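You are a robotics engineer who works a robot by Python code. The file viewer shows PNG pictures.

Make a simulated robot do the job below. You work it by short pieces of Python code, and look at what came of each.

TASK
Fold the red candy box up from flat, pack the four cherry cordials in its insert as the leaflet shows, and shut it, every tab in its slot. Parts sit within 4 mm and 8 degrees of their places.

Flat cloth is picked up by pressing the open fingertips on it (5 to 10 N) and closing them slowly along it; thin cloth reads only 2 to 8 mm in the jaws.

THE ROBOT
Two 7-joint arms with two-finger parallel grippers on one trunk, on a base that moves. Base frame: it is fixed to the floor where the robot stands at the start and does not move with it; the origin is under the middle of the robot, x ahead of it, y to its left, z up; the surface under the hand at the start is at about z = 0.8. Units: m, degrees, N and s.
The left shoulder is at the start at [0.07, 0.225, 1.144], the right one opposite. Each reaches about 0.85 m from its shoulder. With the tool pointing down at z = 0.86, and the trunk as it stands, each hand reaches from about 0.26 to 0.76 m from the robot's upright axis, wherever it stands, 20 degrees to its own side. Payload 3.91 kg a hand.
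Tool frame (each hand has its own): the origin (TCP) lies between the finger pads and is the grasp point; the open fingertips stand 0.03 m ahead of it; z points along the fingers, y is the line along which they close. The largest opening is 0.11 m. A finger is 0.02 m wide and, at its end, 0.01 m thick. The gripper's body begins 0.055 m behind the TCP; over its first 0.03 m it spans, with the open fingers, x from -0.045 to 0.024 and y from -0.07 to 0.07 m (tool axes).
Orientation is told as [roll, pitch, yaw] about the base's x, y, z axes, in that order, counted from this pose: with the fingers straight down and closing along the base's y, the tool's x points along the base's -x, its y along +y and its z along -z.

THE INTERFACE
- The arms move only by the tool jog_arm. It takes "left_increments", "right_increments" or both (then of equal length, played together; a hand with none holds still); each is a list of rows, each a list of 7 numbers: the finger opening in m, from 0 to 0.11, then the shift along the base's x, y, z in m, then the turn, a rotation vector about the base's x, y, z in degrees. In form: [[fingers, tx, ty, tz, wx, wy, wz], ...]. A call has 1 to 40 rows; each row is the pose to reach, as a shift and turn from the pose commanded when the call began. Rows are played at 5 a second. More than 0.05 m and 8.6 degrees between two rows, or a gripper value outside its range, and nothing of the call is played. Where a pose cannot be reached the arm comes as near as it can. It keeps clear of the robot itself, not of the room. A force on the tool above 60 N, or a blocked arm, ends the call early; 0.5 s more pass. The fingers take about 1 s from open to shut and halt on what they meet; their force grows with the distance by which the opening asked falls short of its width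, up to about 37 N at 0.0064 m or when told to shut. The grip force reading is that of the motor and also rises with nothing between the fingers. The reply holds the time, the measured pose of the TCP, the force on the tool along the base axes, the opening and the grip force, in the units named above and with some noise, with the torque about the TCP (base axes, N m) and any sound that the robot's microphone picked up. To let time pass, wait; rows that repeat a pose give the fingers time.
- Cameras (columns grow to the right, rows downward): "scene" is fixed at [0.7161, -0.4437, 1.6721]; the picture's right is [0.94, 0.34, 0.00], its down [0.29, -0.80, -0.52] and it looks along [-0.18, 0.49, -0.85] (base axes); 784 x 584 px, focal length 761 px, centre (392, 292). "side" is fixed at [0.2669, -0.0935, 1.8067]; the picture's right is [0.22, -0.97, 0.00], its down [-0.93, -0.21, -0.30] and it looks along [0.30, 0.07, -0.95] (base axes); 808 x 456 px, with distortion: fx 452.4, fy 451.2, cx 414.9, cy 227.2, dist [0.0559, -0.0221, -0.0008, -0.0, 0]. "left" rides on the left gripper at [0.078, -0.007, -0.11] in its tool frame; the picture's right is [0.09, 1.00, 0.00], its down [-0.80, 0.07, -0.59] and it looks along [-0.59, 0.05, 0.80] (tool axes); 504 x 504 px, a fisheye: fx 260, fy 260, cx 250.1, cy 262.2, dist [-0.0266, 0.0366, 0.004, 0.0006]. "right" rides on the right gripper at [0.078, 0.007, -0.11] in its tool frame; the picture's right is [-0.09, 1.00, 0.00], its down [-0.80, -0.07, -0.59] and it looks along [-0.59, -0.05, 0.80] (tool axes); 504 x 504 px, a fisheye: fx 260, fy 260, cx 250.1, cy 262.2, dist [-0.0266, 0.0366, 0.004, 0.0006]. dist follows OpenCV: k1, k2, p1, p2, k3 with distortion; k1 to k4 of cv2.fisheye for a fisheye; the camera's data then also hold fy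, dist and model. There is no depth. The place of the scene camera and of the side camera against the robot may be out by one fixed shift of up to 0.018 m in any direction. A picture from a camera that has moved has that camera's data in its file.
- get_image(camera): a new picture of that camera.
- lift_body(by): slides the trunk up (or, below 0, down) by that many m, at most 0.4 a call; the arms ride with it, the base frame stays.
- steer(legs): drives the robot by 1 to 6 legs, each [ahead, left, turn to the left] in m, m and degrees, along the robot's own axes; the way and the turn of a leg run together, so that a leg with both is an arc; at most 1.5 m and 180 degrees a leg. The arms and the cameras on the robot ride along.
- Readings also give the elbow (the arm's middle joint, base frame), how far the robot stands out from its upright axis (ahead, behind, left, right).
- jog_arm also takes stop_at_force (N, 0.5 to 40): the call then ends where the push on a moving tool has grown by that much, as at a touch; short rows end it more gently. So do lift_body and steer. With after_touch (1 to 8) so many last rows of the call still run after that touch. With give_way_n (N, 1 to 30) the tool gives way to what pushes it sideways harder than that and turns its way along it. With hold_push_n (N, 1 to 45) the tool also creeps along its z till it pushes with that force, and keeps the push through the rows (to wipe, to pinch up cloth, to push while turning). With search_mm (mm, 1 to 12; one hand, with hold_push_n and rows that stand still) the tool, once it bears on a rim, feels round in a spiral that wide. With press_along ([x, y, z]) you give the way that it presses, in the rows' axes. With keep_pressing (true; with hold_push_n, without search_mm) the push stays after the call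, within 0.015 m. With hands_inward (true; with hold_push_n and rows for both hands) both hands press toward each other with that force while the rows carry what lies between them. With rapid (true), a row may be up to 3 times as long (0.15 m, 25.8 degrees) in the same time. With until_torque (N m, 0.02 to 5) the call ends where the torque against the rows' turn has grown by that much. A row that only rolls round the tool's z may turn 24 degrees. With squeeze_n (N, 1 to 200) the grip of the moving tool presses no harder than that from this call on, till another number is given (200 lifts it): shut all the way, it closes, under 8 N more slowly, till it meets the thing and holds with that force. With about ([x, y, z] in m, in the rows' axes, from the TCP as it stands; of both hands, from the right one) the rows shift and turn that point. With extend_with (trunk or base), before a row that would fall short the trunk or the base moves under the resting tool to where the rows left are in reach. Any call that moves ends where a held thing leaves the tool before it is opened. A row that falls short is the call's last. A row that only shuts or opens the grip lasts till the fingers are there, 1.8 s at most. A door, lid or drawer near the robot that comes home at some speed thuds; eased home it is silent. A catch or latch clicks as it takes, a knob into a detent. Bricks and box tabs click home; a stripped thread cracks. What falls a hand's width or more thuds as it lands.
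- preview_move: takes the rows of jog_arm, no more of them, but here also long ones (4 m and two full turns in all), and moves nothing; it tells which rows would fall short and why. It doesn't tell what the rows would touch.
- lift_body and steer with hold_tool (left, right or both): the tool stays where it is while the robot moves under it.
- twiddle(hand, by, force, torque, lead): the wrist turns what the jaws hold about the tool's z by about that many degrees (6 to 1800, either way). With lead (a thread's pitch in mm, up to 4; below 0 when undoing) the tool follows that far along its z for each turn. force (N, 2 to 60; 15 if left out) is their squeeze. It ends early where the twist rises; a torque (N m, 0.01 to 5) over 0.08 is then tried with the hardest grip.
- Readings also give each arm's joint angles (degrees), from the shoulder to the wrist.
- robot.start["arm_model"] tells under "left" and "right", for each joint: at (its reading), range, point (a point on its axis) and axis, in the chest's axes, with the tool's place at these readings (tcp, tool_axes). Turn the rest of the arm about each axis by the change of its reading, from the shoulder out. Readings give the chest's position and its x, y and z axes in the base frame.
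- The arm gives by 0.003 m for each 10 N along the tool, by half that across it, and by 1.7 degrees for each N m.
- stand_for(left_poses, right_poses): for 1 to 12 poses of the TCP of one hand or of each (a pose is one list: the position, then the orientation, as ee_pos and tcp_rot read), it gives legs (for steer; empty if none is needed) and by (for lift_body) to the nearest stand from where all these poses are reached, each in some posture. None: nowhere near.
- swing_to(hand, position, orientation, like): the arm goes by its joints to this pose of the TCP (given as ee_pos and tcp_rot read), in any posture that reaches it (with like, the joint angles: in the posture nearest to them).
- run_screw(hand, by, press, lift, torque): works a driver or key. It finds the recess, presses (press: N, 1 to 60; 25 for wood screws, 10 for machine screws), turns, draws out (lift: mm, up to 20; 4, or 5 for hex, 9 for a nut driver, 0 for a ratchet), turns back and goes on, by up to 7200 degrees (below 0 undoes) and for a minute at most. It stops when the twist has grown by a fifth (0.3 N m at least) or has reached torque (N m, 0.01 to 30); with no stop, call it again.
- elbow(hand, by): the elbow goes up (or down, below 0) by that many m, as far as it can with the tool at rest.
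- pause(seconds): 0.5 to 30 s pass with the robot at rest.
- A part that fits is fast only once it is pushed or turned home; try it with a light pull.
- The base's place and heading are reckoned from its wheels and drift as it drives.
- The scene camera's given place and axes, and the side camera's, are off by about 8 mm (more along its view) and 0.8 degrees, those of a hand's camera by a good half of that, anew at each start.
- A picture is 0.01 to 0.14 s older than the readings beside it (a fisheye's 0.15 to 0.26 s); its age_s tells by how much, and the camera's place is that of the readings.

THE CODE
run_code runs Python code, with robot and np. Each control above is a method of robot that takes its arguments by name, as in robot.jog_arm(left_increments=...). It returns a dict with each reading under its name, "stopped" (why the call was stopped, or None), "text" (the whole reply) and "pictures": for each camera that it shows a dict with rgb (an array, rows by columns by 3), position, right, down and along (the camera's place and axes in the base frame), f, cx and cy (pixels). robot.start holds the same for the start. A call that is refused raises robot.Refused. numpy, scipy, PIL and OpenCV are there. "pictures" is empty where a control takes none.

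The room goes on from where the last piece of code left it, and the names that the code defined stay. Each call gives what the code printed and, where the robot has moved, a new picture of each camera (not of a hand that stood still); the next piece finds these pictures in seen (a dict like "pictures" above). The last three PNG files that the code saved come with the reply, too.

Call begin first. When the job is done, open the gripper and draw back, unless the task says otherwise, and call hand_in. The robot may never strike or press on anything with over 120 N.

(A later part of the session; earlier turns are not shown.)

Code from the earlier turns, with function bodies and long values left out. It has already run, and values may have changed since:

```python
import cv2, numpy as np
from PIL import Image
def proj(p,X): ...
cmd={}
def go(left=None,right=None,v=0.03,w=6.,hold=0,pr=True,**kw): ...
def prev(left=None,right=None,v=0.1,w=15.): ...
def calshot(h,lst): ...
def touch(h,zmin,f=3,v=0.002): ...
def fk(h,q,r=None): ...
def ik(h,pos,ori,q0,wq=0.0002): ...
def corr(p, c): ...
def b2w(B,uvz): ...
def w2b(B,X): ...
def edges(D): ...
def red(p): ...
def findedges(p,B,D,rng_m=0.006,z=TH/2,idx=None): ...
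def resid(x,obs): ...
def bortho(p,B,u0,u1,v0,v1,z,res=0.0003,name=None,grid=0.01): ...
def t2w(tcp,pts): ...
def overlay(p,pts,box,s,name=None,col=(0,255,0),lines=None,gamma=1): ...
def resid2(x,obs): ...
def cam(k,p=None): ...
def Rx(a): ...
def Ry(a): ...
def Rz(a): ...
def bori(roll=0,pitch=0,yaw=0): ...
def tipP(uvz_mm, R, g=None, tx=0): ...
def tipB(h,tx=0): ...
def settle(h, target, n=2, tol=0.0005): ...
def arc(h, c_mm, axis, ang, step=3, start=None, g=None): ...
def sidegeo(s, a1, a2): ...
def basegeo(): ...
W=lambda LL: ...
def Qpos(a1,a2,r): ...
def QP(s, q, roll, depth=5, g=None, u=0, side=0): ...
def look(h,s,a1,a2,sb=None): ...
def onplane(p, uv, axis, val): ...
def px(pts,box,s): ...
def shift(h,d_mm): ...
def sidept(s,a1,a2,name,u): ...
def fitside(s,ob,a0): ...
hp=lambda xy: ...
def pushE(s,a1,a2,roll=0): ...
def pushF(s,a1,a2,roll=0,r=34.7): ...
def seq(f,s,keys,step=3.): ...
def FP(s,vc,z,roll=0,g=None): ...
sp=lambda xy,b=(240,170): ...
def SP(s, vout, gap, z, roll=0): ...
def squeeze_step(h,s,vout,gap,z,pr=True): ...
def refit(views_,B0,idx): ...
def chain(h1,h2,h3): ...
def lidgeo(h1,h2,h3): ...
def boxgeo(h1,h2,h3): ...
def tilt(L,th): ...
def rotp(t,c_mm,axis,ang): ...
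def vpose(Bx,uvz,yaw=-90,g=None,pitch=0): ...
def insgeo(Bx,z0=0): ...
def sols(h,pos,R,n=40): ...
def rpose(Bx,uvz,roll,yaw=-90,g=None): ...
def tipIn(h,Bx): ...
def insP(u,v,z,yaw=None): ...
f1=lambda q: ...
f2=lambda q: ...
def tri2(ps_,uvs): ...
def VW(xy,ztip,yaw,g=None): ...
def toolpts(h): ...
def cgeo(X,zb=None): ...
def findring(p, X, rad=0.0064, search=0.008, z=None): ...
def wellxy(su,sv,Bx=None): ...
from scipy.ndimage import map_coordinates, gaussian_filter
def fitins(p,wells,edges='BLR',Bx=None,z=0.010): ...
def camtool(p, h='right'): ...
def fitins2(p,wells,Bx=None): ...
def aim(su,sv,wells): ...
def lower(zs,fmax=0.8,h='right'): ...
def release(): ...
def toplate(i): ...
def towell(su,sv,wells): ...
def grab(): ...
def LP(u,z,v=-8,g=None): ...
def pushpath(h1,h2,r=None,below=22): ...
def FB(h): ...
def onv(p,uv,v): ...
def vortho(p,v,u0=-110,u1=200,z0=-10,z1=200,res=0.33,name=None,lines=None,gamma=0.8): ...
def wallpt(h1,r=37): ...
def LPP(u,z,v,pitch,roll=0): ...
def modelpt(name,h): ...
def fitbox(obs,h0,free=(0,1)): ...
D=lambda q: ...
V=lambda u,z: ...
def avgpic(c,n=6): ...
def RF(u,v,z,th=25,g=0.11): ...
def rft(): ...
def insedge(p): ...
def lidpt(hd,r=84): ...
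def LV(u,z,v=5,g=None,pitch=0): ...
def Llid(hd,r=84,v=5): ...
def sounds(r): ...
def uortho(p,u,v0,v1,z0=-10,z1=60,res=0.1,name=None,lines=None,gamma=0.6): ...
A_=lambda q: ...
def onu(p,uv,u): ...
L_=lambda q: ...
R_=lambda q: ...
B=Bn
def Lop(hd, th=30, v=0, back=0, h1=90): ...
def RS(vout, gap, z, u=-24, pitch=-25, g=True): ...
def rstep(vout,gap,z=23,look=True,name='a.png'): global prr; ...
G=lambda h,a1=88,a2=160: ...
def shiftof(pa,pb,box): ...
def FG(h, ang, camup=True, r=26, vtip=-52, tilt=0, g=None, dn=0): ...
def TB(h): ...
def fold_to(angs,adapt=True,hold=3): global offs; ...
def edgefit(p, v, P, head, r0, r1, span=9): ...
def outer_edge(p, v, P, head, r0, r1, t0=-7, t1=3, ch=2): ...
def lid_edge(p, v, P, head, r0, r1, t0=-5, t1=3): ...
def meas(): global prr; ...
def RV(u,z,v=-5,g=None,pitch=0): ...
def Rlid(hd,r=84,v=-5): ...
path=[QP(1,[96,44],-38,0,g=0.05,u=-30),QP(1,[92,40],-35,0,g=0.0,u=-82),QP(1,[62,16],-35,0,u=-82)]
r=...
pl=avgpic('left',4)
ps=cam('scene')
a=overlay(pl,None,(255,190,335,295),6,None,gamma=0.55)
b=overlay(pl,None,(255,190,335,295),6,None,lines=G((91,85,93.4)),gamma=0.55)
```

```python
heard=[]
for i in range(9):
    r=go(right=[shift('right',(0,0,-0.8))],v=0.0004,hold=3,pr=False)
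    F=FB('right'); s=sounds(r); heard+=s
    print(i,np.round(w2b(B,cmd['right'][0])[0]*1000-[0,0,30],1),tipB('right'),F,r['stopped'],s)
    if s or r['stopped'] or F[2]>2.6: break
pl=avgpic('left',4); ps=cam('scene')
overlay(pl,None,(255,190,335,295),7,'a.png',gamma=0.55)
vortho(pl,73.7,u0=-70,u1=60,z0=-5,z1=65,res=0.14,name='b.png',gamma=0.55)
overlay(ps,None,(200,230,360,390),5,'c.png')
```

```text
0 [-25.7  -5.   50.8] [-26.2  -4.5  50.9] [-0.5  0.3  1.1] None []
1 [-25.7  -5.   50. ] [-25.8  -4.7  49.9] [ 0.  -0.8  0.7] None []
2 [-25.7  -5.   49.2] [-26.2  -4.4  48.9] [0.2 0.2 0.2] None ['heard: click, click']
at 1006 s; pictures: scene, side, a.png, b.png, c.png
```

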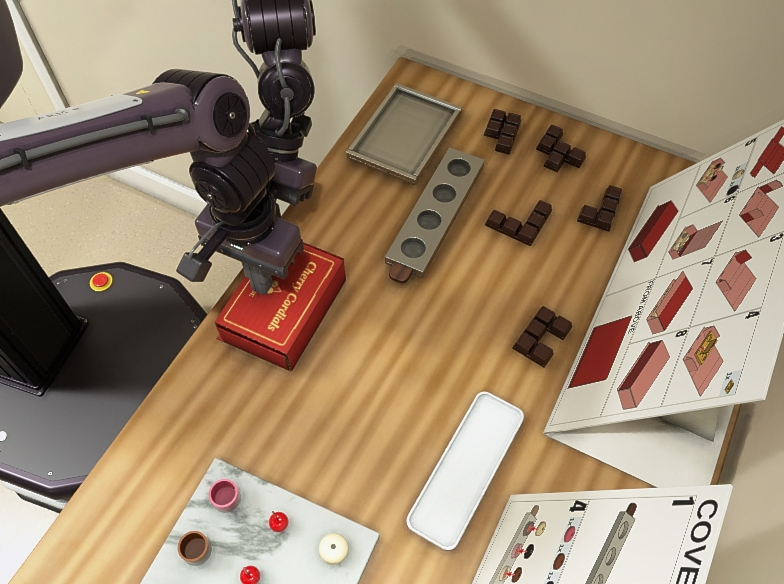

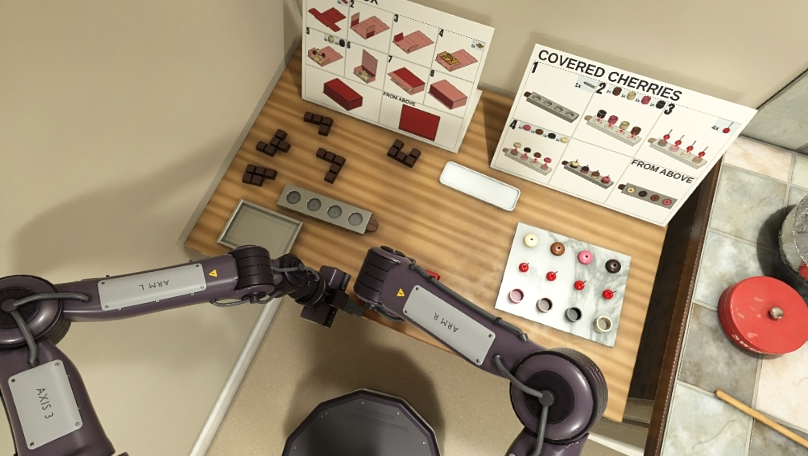

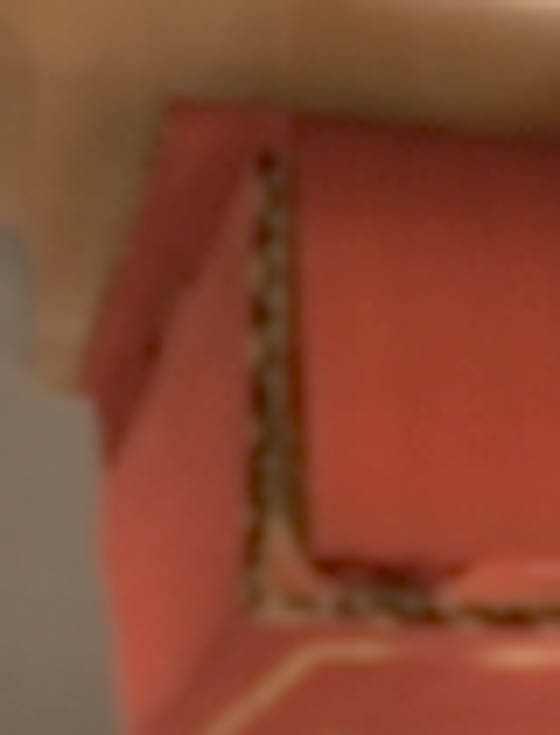

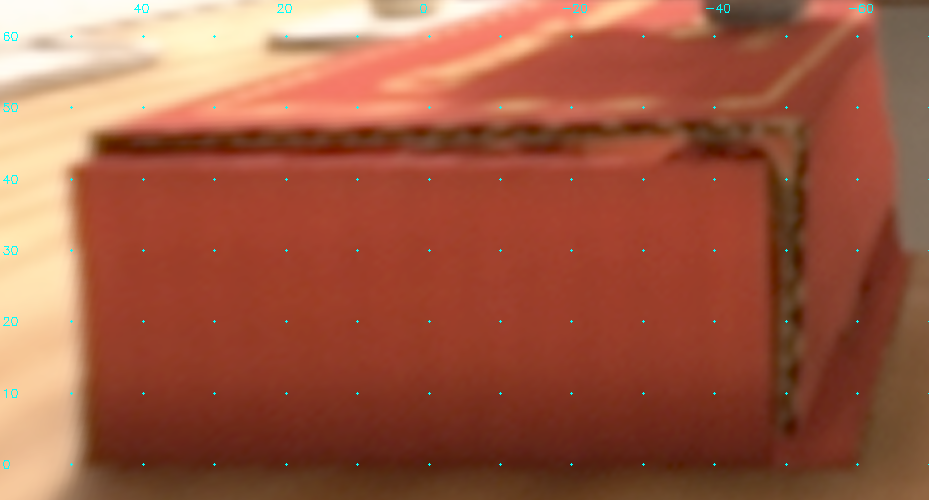

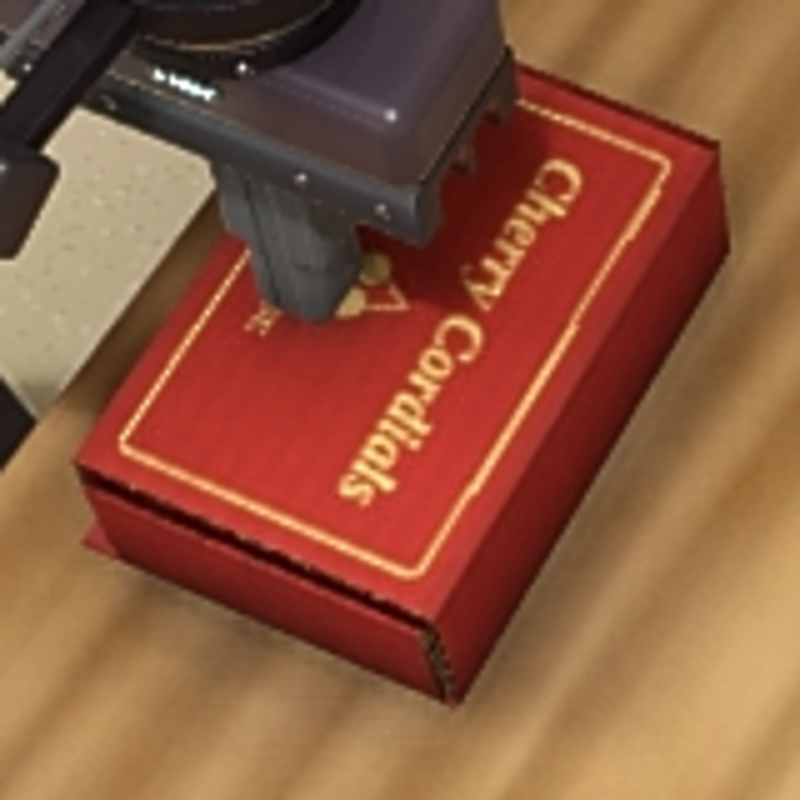

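```python
pl=avgpic('left',4); prr=avgpic('right',4); ps=avgpic('scene',4)
print(np.round(w2b(B,prr['position'])*1000,1),FB('right'))
overlay(pl,None,(260,190,440,310),5,'a.png',gamma=0.6)
im=bortho(prr,B,-0.065,0.06,-0.095,-0.05,0.044,res=0.00014,name='b.png',grid=0.005)
overlay(ps,None,(290,235,360,300),12,'c.png',gamma=0.7)
```

```text
[[-35.6 -83.8 193.6]] [0.2 0.2 0.2]
at 1011 s; pictures: scene, side, a.png, b.png, c.png
```

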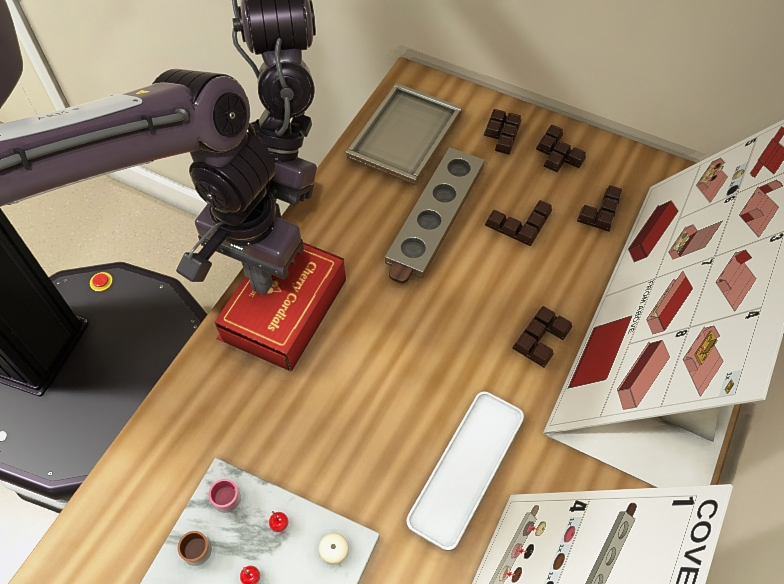

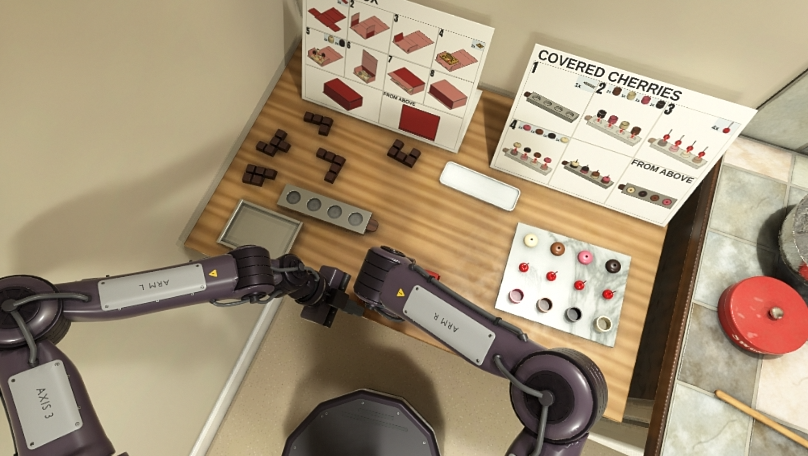

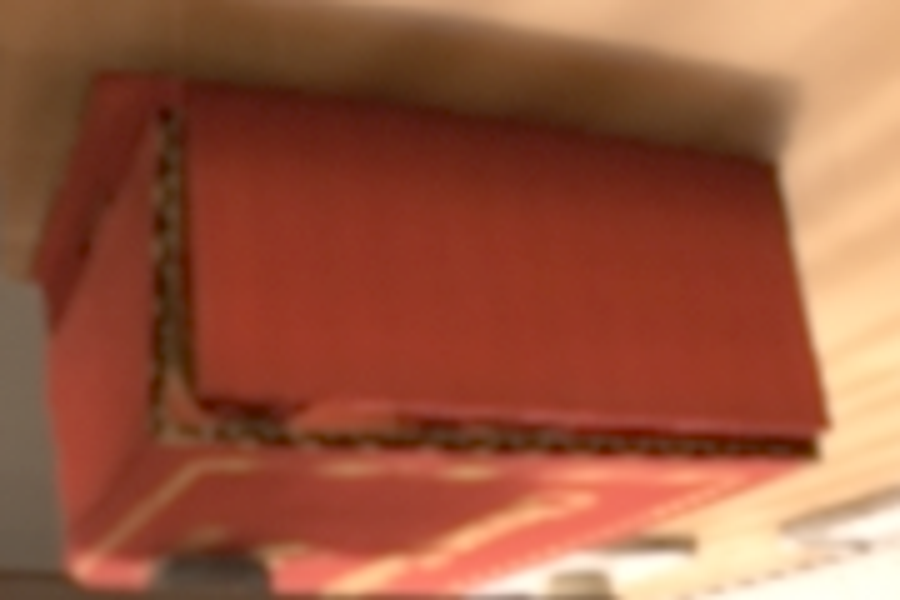

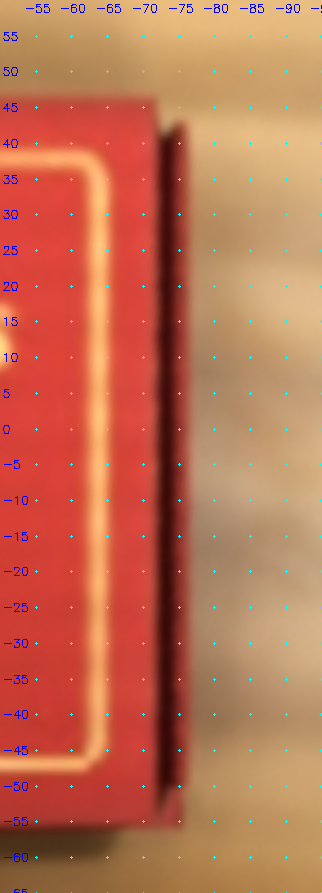

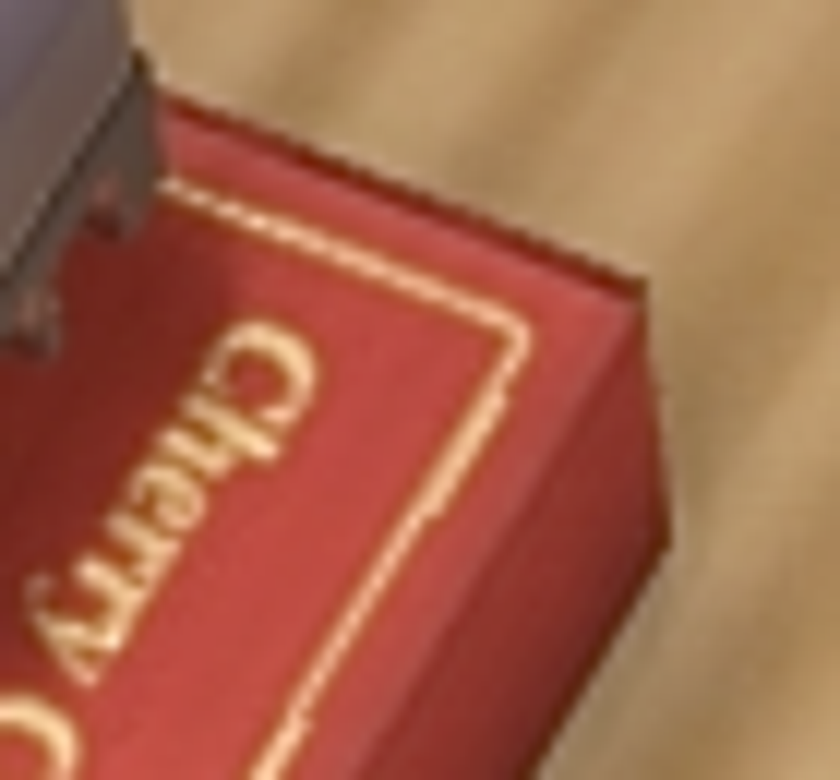

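```python
pl0=pl; ps0=ps
r=go(right=[shift('right',(0,0,3))],v=0.0007,hold=3,pr=False); print(FB('right'),sounds(r))
r=go(right=[shift('right',(0,0,22))],v=0.004,hold=3,pr=False); print(FB('right'),sounds(r))
pl=avgpic('left',4); ps=avgpic('scene',3)
a=vortho(pl0,73.7,u0=-70,u1=60,z0=-5,z1=60,res=0.14,gamma=0.55); b=vortho(pl,73.7,u0=-70,u1=60,z0=-5,z1=60,res=0.14,gamma=0.55)
Image.fromarray(np.vstack([a,b])).save('a.png')
overlay(ps,None,(200,230,360,390),5,'c.png')
```

```text
[-0.1  0.  -0.1] []
[ 0.2 -0.3  0.3] []
at 1017 s; pictures: scene, right, side, a.png, c.png
```

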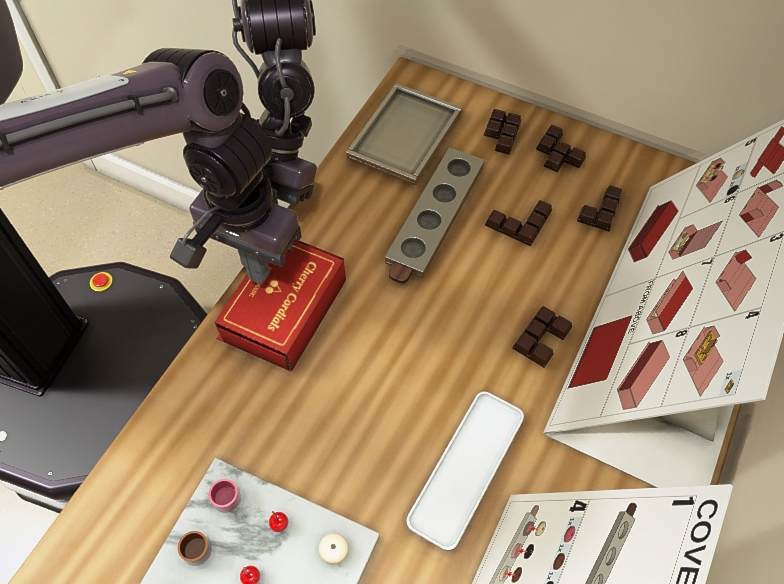

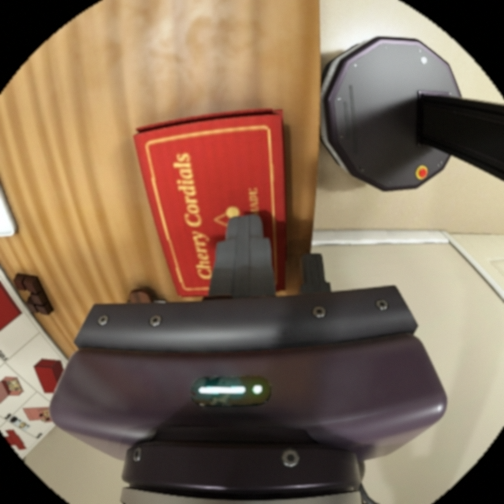

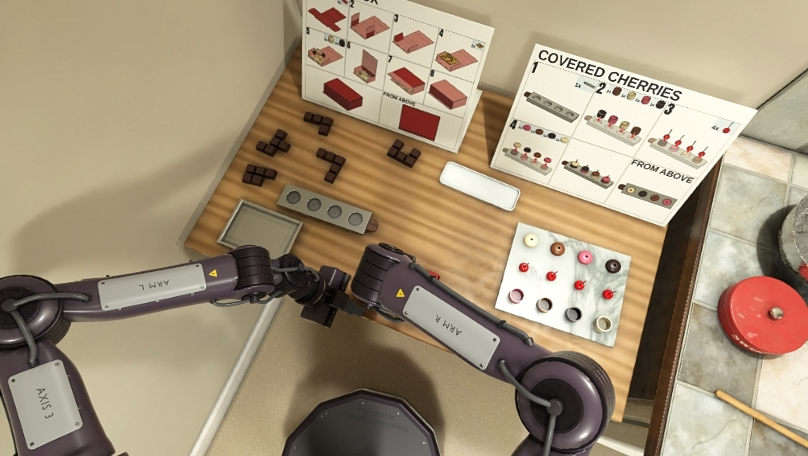

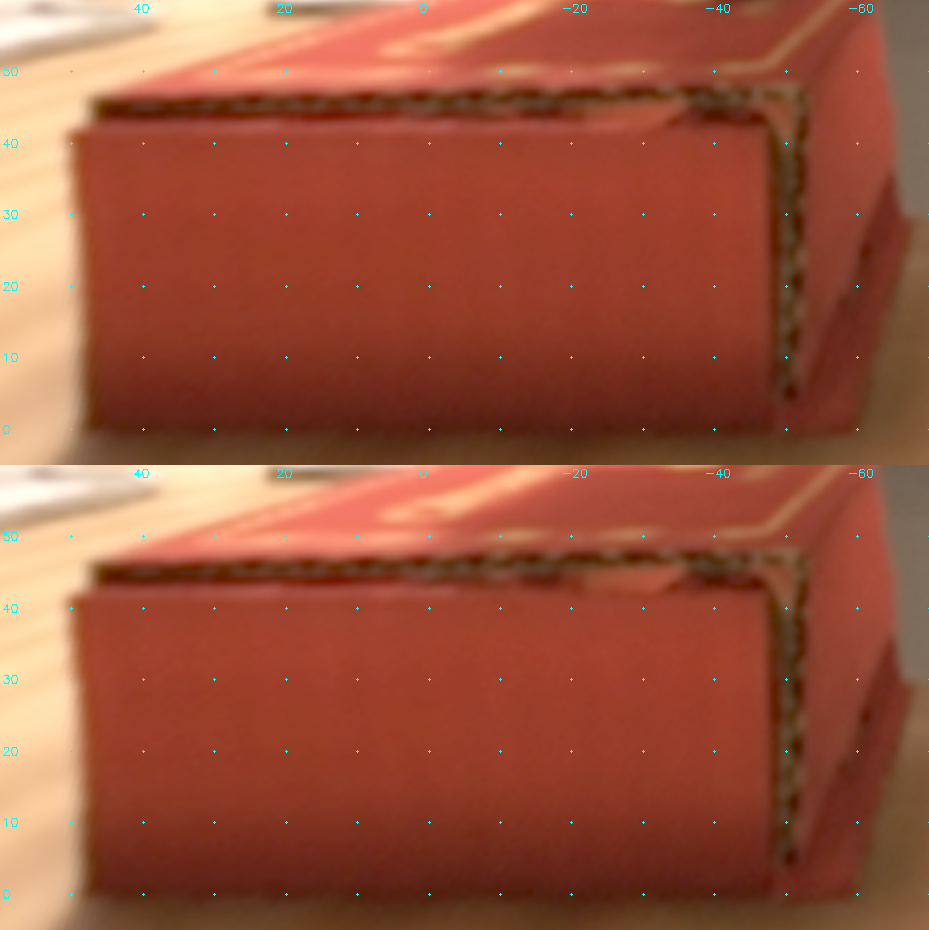

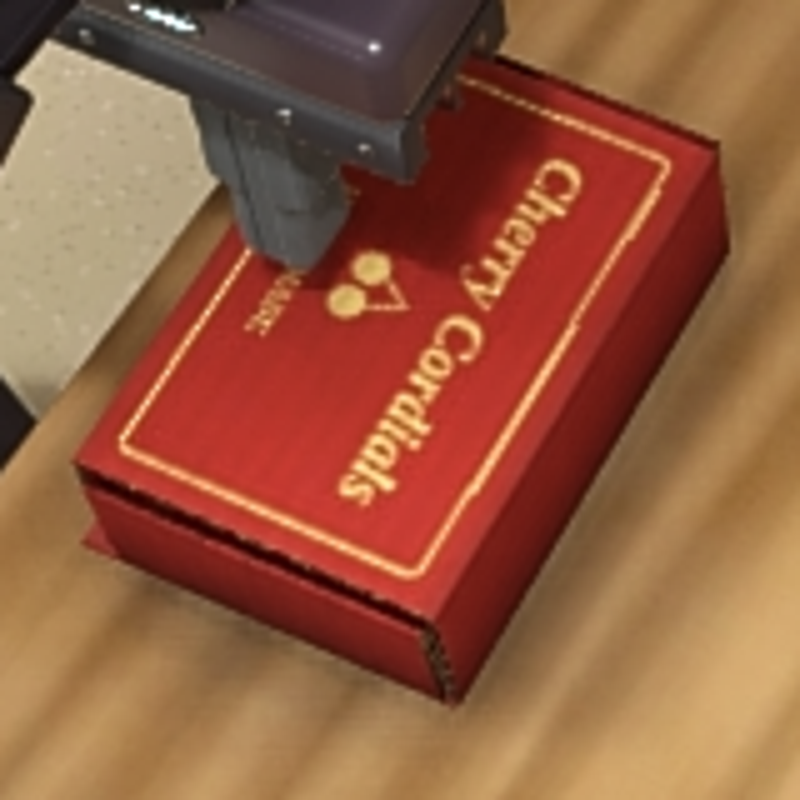

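```python
prr0=avgpic('right',3)
r=go(right=[RV(-15,85,-60),QP(-1,[110,70],-30,0,u=-2),QP(-1,[100,32],-35,0,u=-2)],v=0.012,pr=False,stop_at_force=4)
path=[QP(1,[70,70],-25,0,u=-82),LV(-30,80,25),LV(-5,62,5)]
prev(left=path)
r=go(left=path,v=0.012,hold=3,stop_at_force=4)
pl=avgpic('left',4)
print(np.round(w2b(B,pl['position'])*1000,1),np.round(w2b(B,prr0['position'])*1000,1))
a=bortho(pl,B,-0.065,0.06,0.05,0.095,0.044,res=0.00014,grid=0.005)
b=bortho(prr0,B,-0.065,0.06,-0.095,-0.05,0.044,res=0.00014,grid=0.005)
Image.fromarray(np.hstack([a,b])).save('a.png')
```

```text
every row is in reach
L [ 0.428  -0.0105  0.8936] [ -0.2  -0.1 -95.9] F [-0.1 -0.2 -0.1] T [-0.02 -0.01  0.01] w 0.0 g 28.6 q [ 112    2 -122   82  -62   26   74] el [0.27 0.22 1.26]
R [ 0.4184 -0.1325  0.8558] [ -0.1 -35.   84.3] F [0.2 0.  0.2] T [-0.02  0.03 -0.01] w 0.0 g 26.9 q [ 102   52 -122  103  -36   21   61] el [ 0.19 -0.45  1.19]
t 1033.9 stopped None ["left joints allow a turn about the tool's z of: [260.0, -110.0]"]
[[ -7.   92.9 211. ]] [[-34.3 -85.  218.2]]
at 1035 s; pictures: scene, right, left, side, a.png
```

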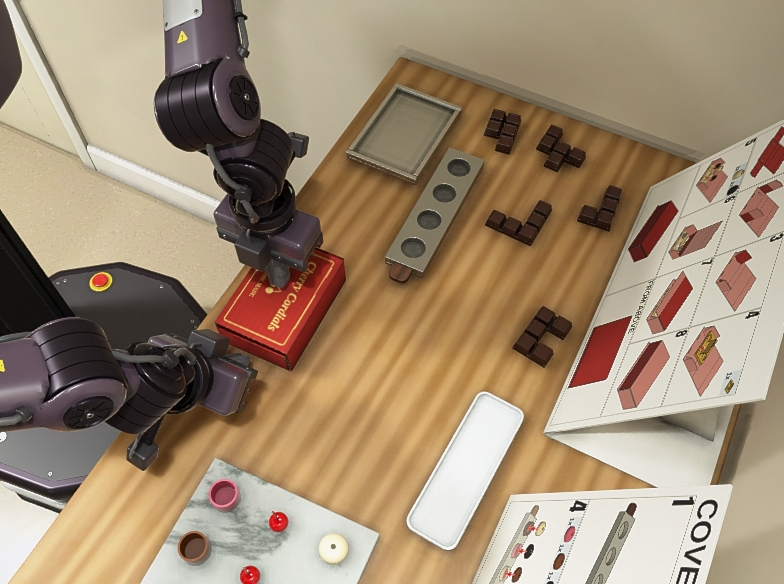

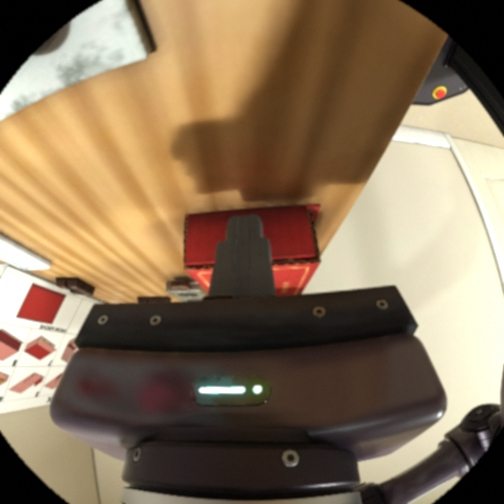

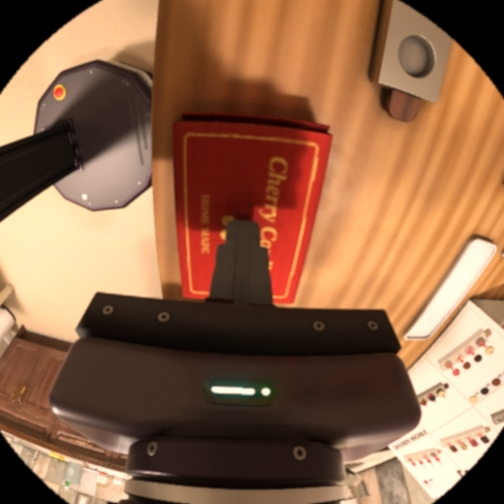

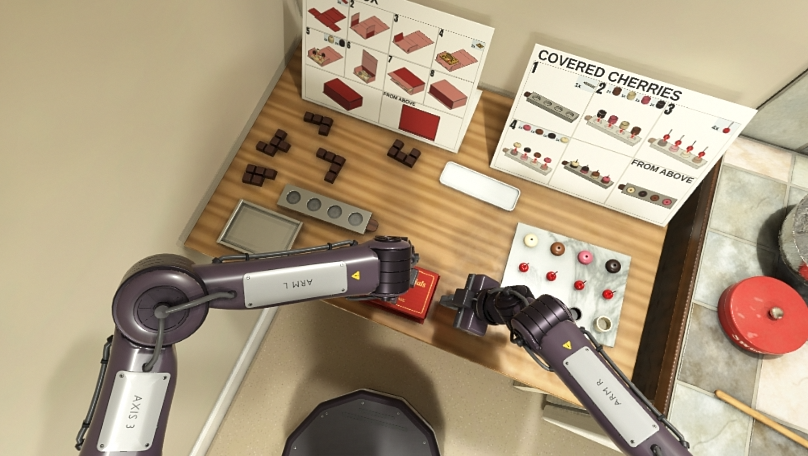

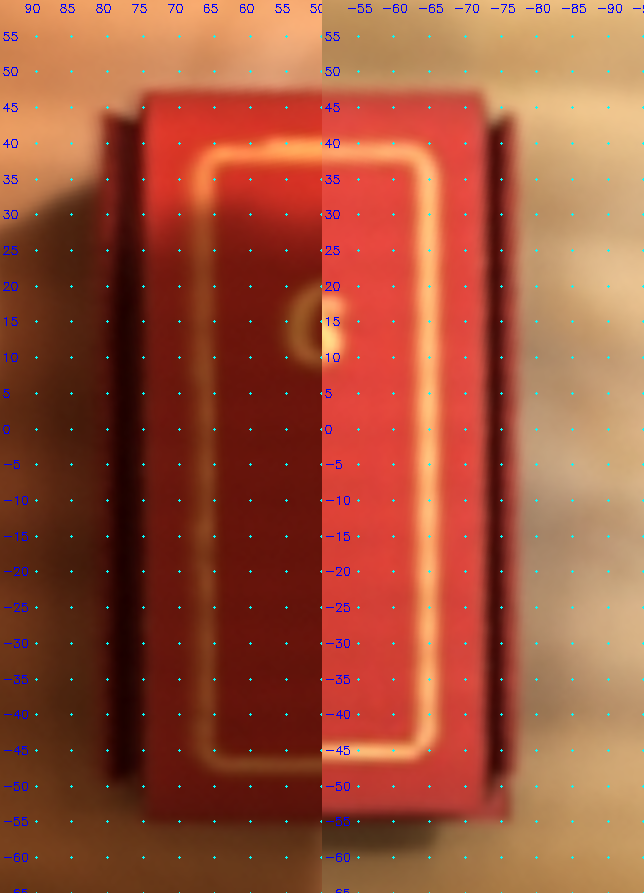

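```python
r=go(left=[LV(-5,75,50),QP(1,[100,66],-25,0,u=-2),QP(1,[98,30],-35,0,u=-2)],v=0.012,pr=False,stop_at_force=4)
r=go(left=[QP(1,[90,30],-35,0,u=-2)],right=[QP(-1,[87,30],-35,0,u=-2)],v=0.002,hold=3,stop_at_force=2.5)
print(tipB('left'),tipB('right'),FB('left'),FB('right'))
ps=avgpic('scene',3); ps1=ps; pl1=avgpic('left',3); pr1=avgpic('right',3)
overlay(ps,None,(200,210,370,390),5,'c.png')
Image.fromarray(np.hstack([overlay(pl1,None,(150,180,340,300),2.6,gamma=0.6),overlay(pr1,None,(150,180,340,300),2.6,gamma=0.6)])).save('a.png')
```

```text
L [0.4418 0.0897 0.8547] [ -0.2 -34.9 -96.1] F [ 0.2  0.2 -0.4] T [-0.02  0.    0.02] w 0.0 g 28.6 q [ 101   38 -123   91  -36   31   56] el [0.23 0.4  1.2 ]
R [ 0.42   -0.1191  0.8551] [ -0.2 -35.   84.4] F [ 0.2  0.  -0.5] T [-0.01  0.01  0.01] w 0.0 g 27.7 q [ 101   50 -121  102  -36   20   63] el [ 0.2  -0.44  1.19]
t 1044.8 stopped None ["left joints allow a turn about the tool's z of: [240.0, -130.0]", "right joints allow a turn about the tool's z of: [120.0, -240.0]"]
[-2.6 90.  29.8] [ -2.1 -85.6  30.2] [ 0.2  0.2 -0.4] [ 0.2  0.  -0.5]
at 1048 s; pictures: scene, right, left, side, c.png, a.png
```

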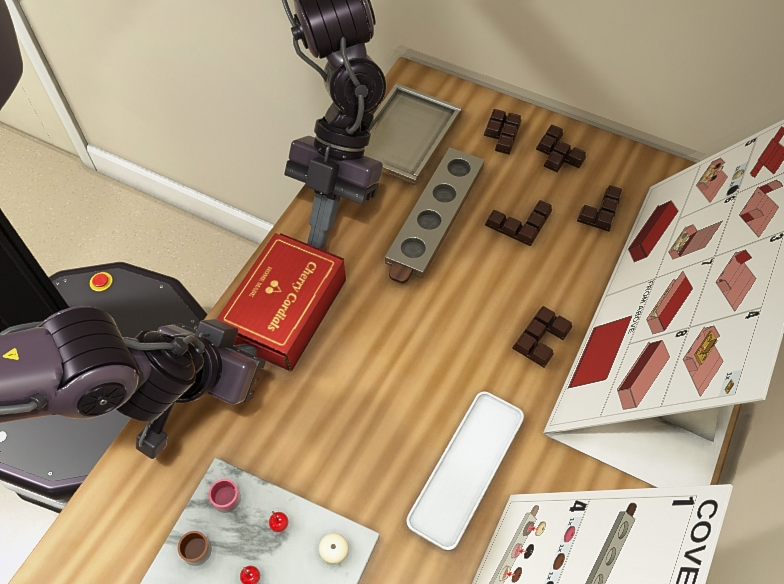

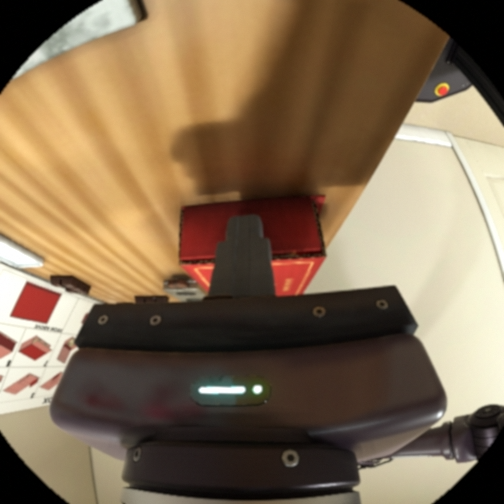

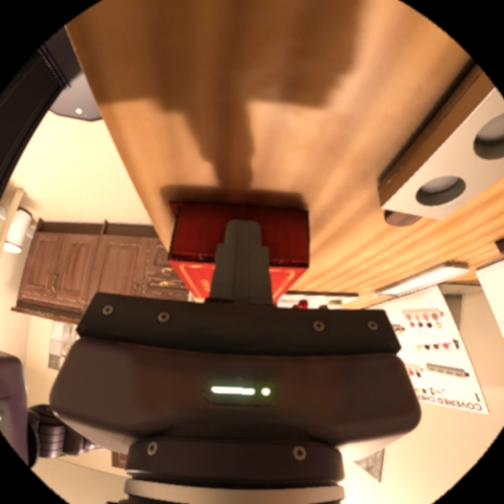

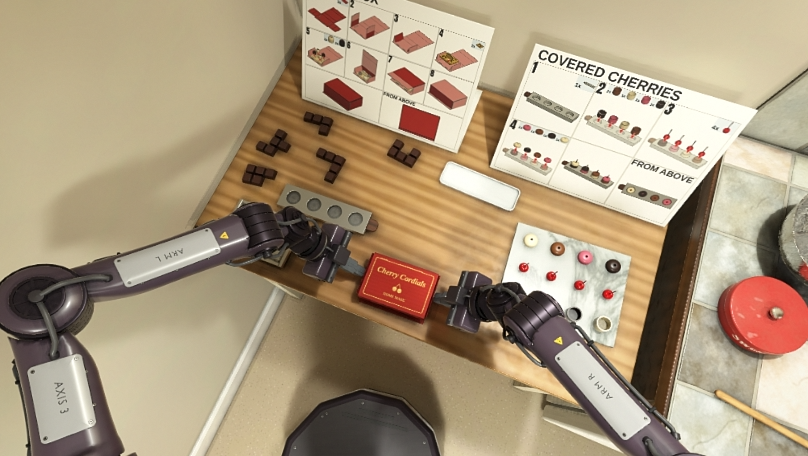

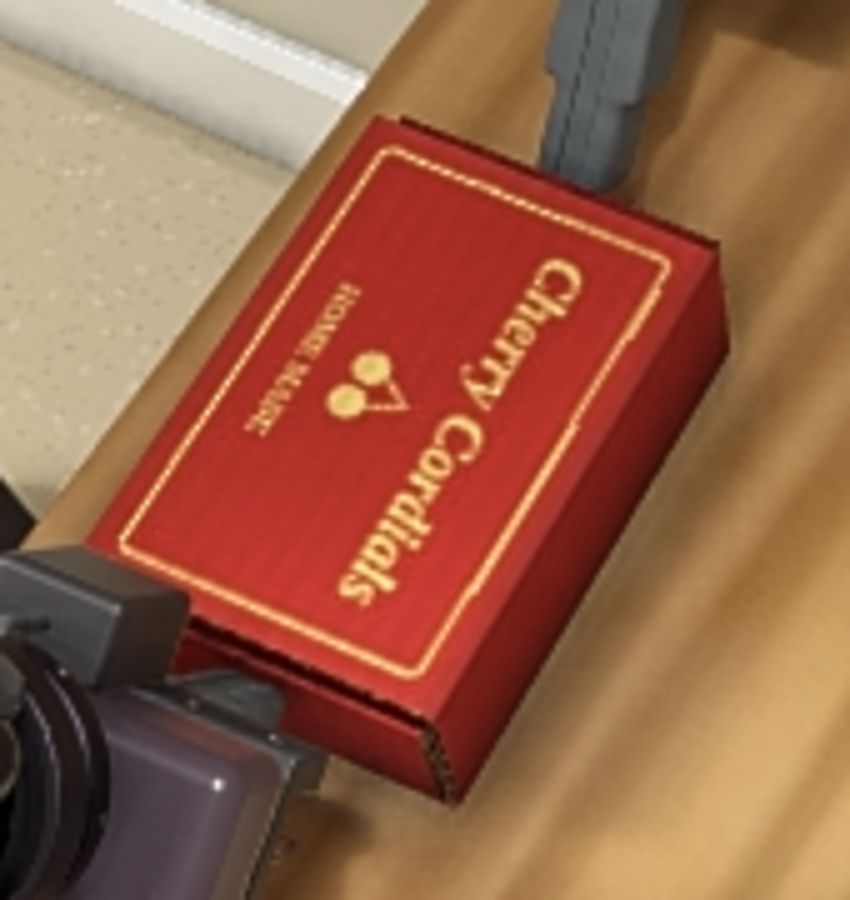

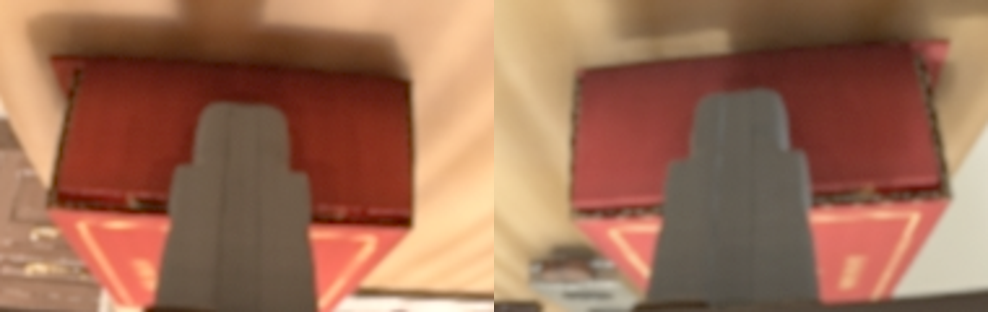

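```python
def leftprot(p):
    us=np.arange(22,40,0.5); vs=np.arange(55,92,0.05); im=p['rgb'].astype(float)
    def prof(g,us=us): 
        out=[]
        for u in us:
            uv=proj(p,b2w(B,np.c_[np.full(len(vs),u),vs,np.full(len(vs),46.5)]/1000)); out.append(map_coordinates(g,[uv[:,1],uv[:,0]],order=3))
        return np.mean(out,0)
    g=prof(im[...,1],np.arange(22,33,0.5)); k=g[vs<72].argmax(); gold=vs[k]
    g=prof(im[...,1]); m=vs>gold+5; y=g[m]; t=0.5*(y[:80].min()+y[-60:].mean()); e=vs[m][np.argmax(y>t)]
    return round(gold,1),round(e,1),round(e-gold,1)
print('start',leftprot(ps1))
vl,vr=90.,87.
for i in range(9):
    vl-=0.8; vr-=0.5
    r=go(left=[QP(1,[vl,30],-35,0,u=-2)],right=[QP(-1,[vr,30],-35,0,u=-2)],v=0.0004,hold=4,pr=False)
    FL,FR=FB('left'),FB('right'); s=sounds(r)
    print(round(vl,1),round(vr,1),FL,FR,leftprot(cam('scene')),s,r['stopped'])
    if s or r['stopped'] or FL[1]>4 or FR[1]<-4: break
ps=avgpic('scene',3); overlay(ps,None,(200,210,370,390),5,'c.png')
```

```text
start (np.float64(66.7), np.float64(77.6), np.float64(10.8))
89.2 86.5 [-0.2  0.  -0.2] [-0.1  0.  -0.2] (np.float64(66.7), np.float64(77.6), np.float64(10.8)) [] None
88.4 86.0 [0.2 0.1 0.1] [0.  0.  0.2] (np.float64(66.7), np.float64(77.6), np.float64(10.8)) [] None
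87.6 85.5 [0.  1.1 0. ] [-0.1 -1.6  0. ] (np.float64(67.0), np.float64(77.2), np.float64(10.2)) [] None
86.8 85.0 [-0.1  1.8  0.1] [-0.1 -1.7 -0.1] (np.float64(71.4), np.float64(78.4), np.float64(7.0)) [] None
86.0 84.5 [ 0.1  1.4 -0.3] [ 0.1 -1.4 -0.5] (np.float64(72.0), np.float64(79.6), np.float64(7.6)) [] None
85.2 84.0 [-0.3  2.5 -0.2] [-0.2 -2.2 -0.2] (np.float64(72.0), np.float64(79.5), np.float64(7.5)) [] None
84.4 83.5 [-0.3  2.5  0.3] [ 0.2 -2.8 -0. ] (np.float64(72.0), np.float64(79.4), np.float64(7.4)) [] None
83.6 83.0 [-0.2  3.7  0.1] [-0.3 -4.  -0.2] (np.float64(72.0), np.float64(79.4), np.float64(7.4)) [] None
82.8 82.5 [ 0.2  4.2 -0. ] [-0.2 -4.1 -0.1] (np.float64(72.0), np.float64(79.4), np.float64(7.4)) [] None
at 1061 s; pictures: scene, left, side, c.png
```

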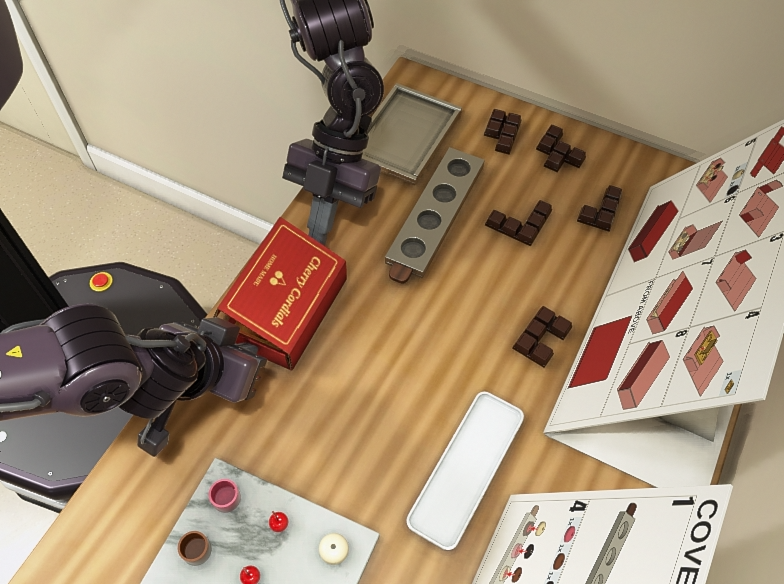

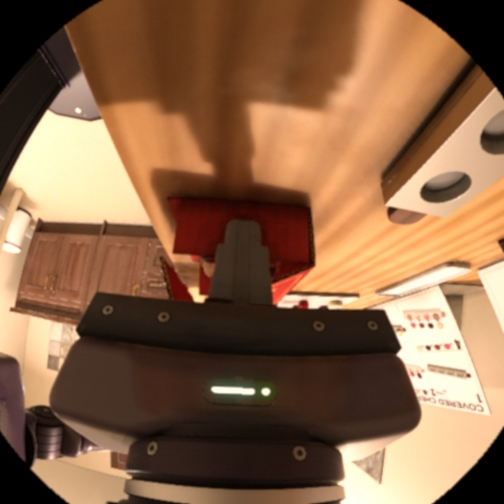

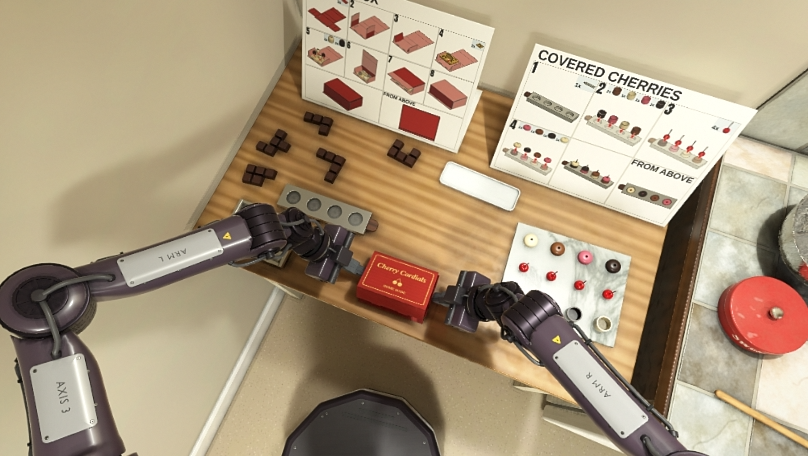

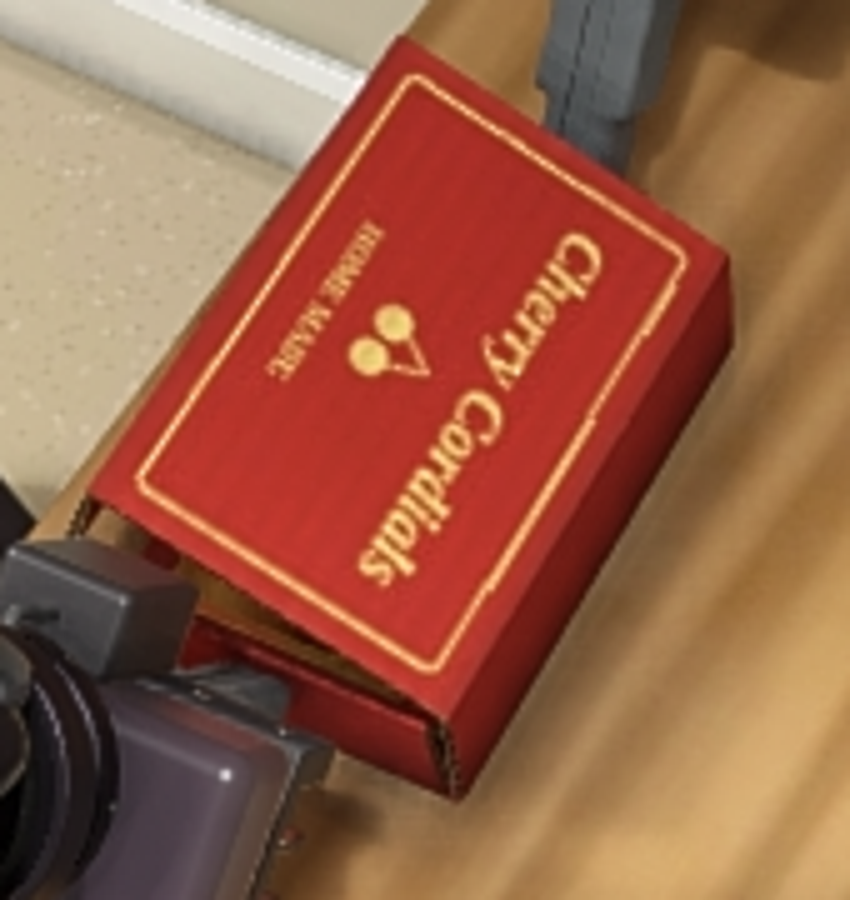

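```python
def both(nm):
    global pl,prr
    pl=avgpic('left',3); prr=avgpic('right',3)
    a=vortho(pl,73.7,u0=-70,u1=60,z0=-5,z1=60,res=0.28,gamma=0.55); b=vortho(prr,-73.7,u0=-70,u1=60,z0=-5,z1=60,res=0.28,gamma=0.55)
    return np.hstack([a,b])
A0=both('')
for i in range(8):
    vl+=0.9; vr+=0.7
    r=go(left=[QP(1,[vl,30],-35,0,u=-2)],right=[QP(-1,[vr,30],-35,0,u=-2)],v=0.0004,hold=4,pr=False)
    print(round(vl,1),round(vr,1),FB('left'),FB('right'),sounds(r),r['stopped'])
A1=both('')
Image.fromarray(np.vstack([A0,A1])).save('a.png')
ps=avgpic('scene',3); overlay(ps,None,(200,210,370,390),5,'c.png')
```

```text
83.7 83.2 [ 0.1  2.8 -0. ] [ 0.1 -2.8 -0.4] [] None
84.6 83.9 [ 0.3  1.3 -0. ] [ 0.  -0.8  0.2] [] None
85.5 84.6 [-0.3  0.5 -0.1] [-0.1  0.   0.1] [] None
86.4 85.3 [-0.1  0.4 -0.1] [-0.2 -0.1 -0.3] [] None
87.3 86.0 [0.1 0.4 0. ] [ 0.  -0.3  0.1] [] None
88.2 86.7 [ 0.8  0.5 -0.1] [-0.   0.2 -0. ] [] None
89.1 87.4 [ 0.  -0.1 -0.3] [ 0.  -0.2  0.1] [] None
90.0 88.1 [ 0.   0.  -0.1] [ 0.2 -0.2  0.2] [] None
at 1078 s; pictures: scene, right, left, side, a.png, c.png
```

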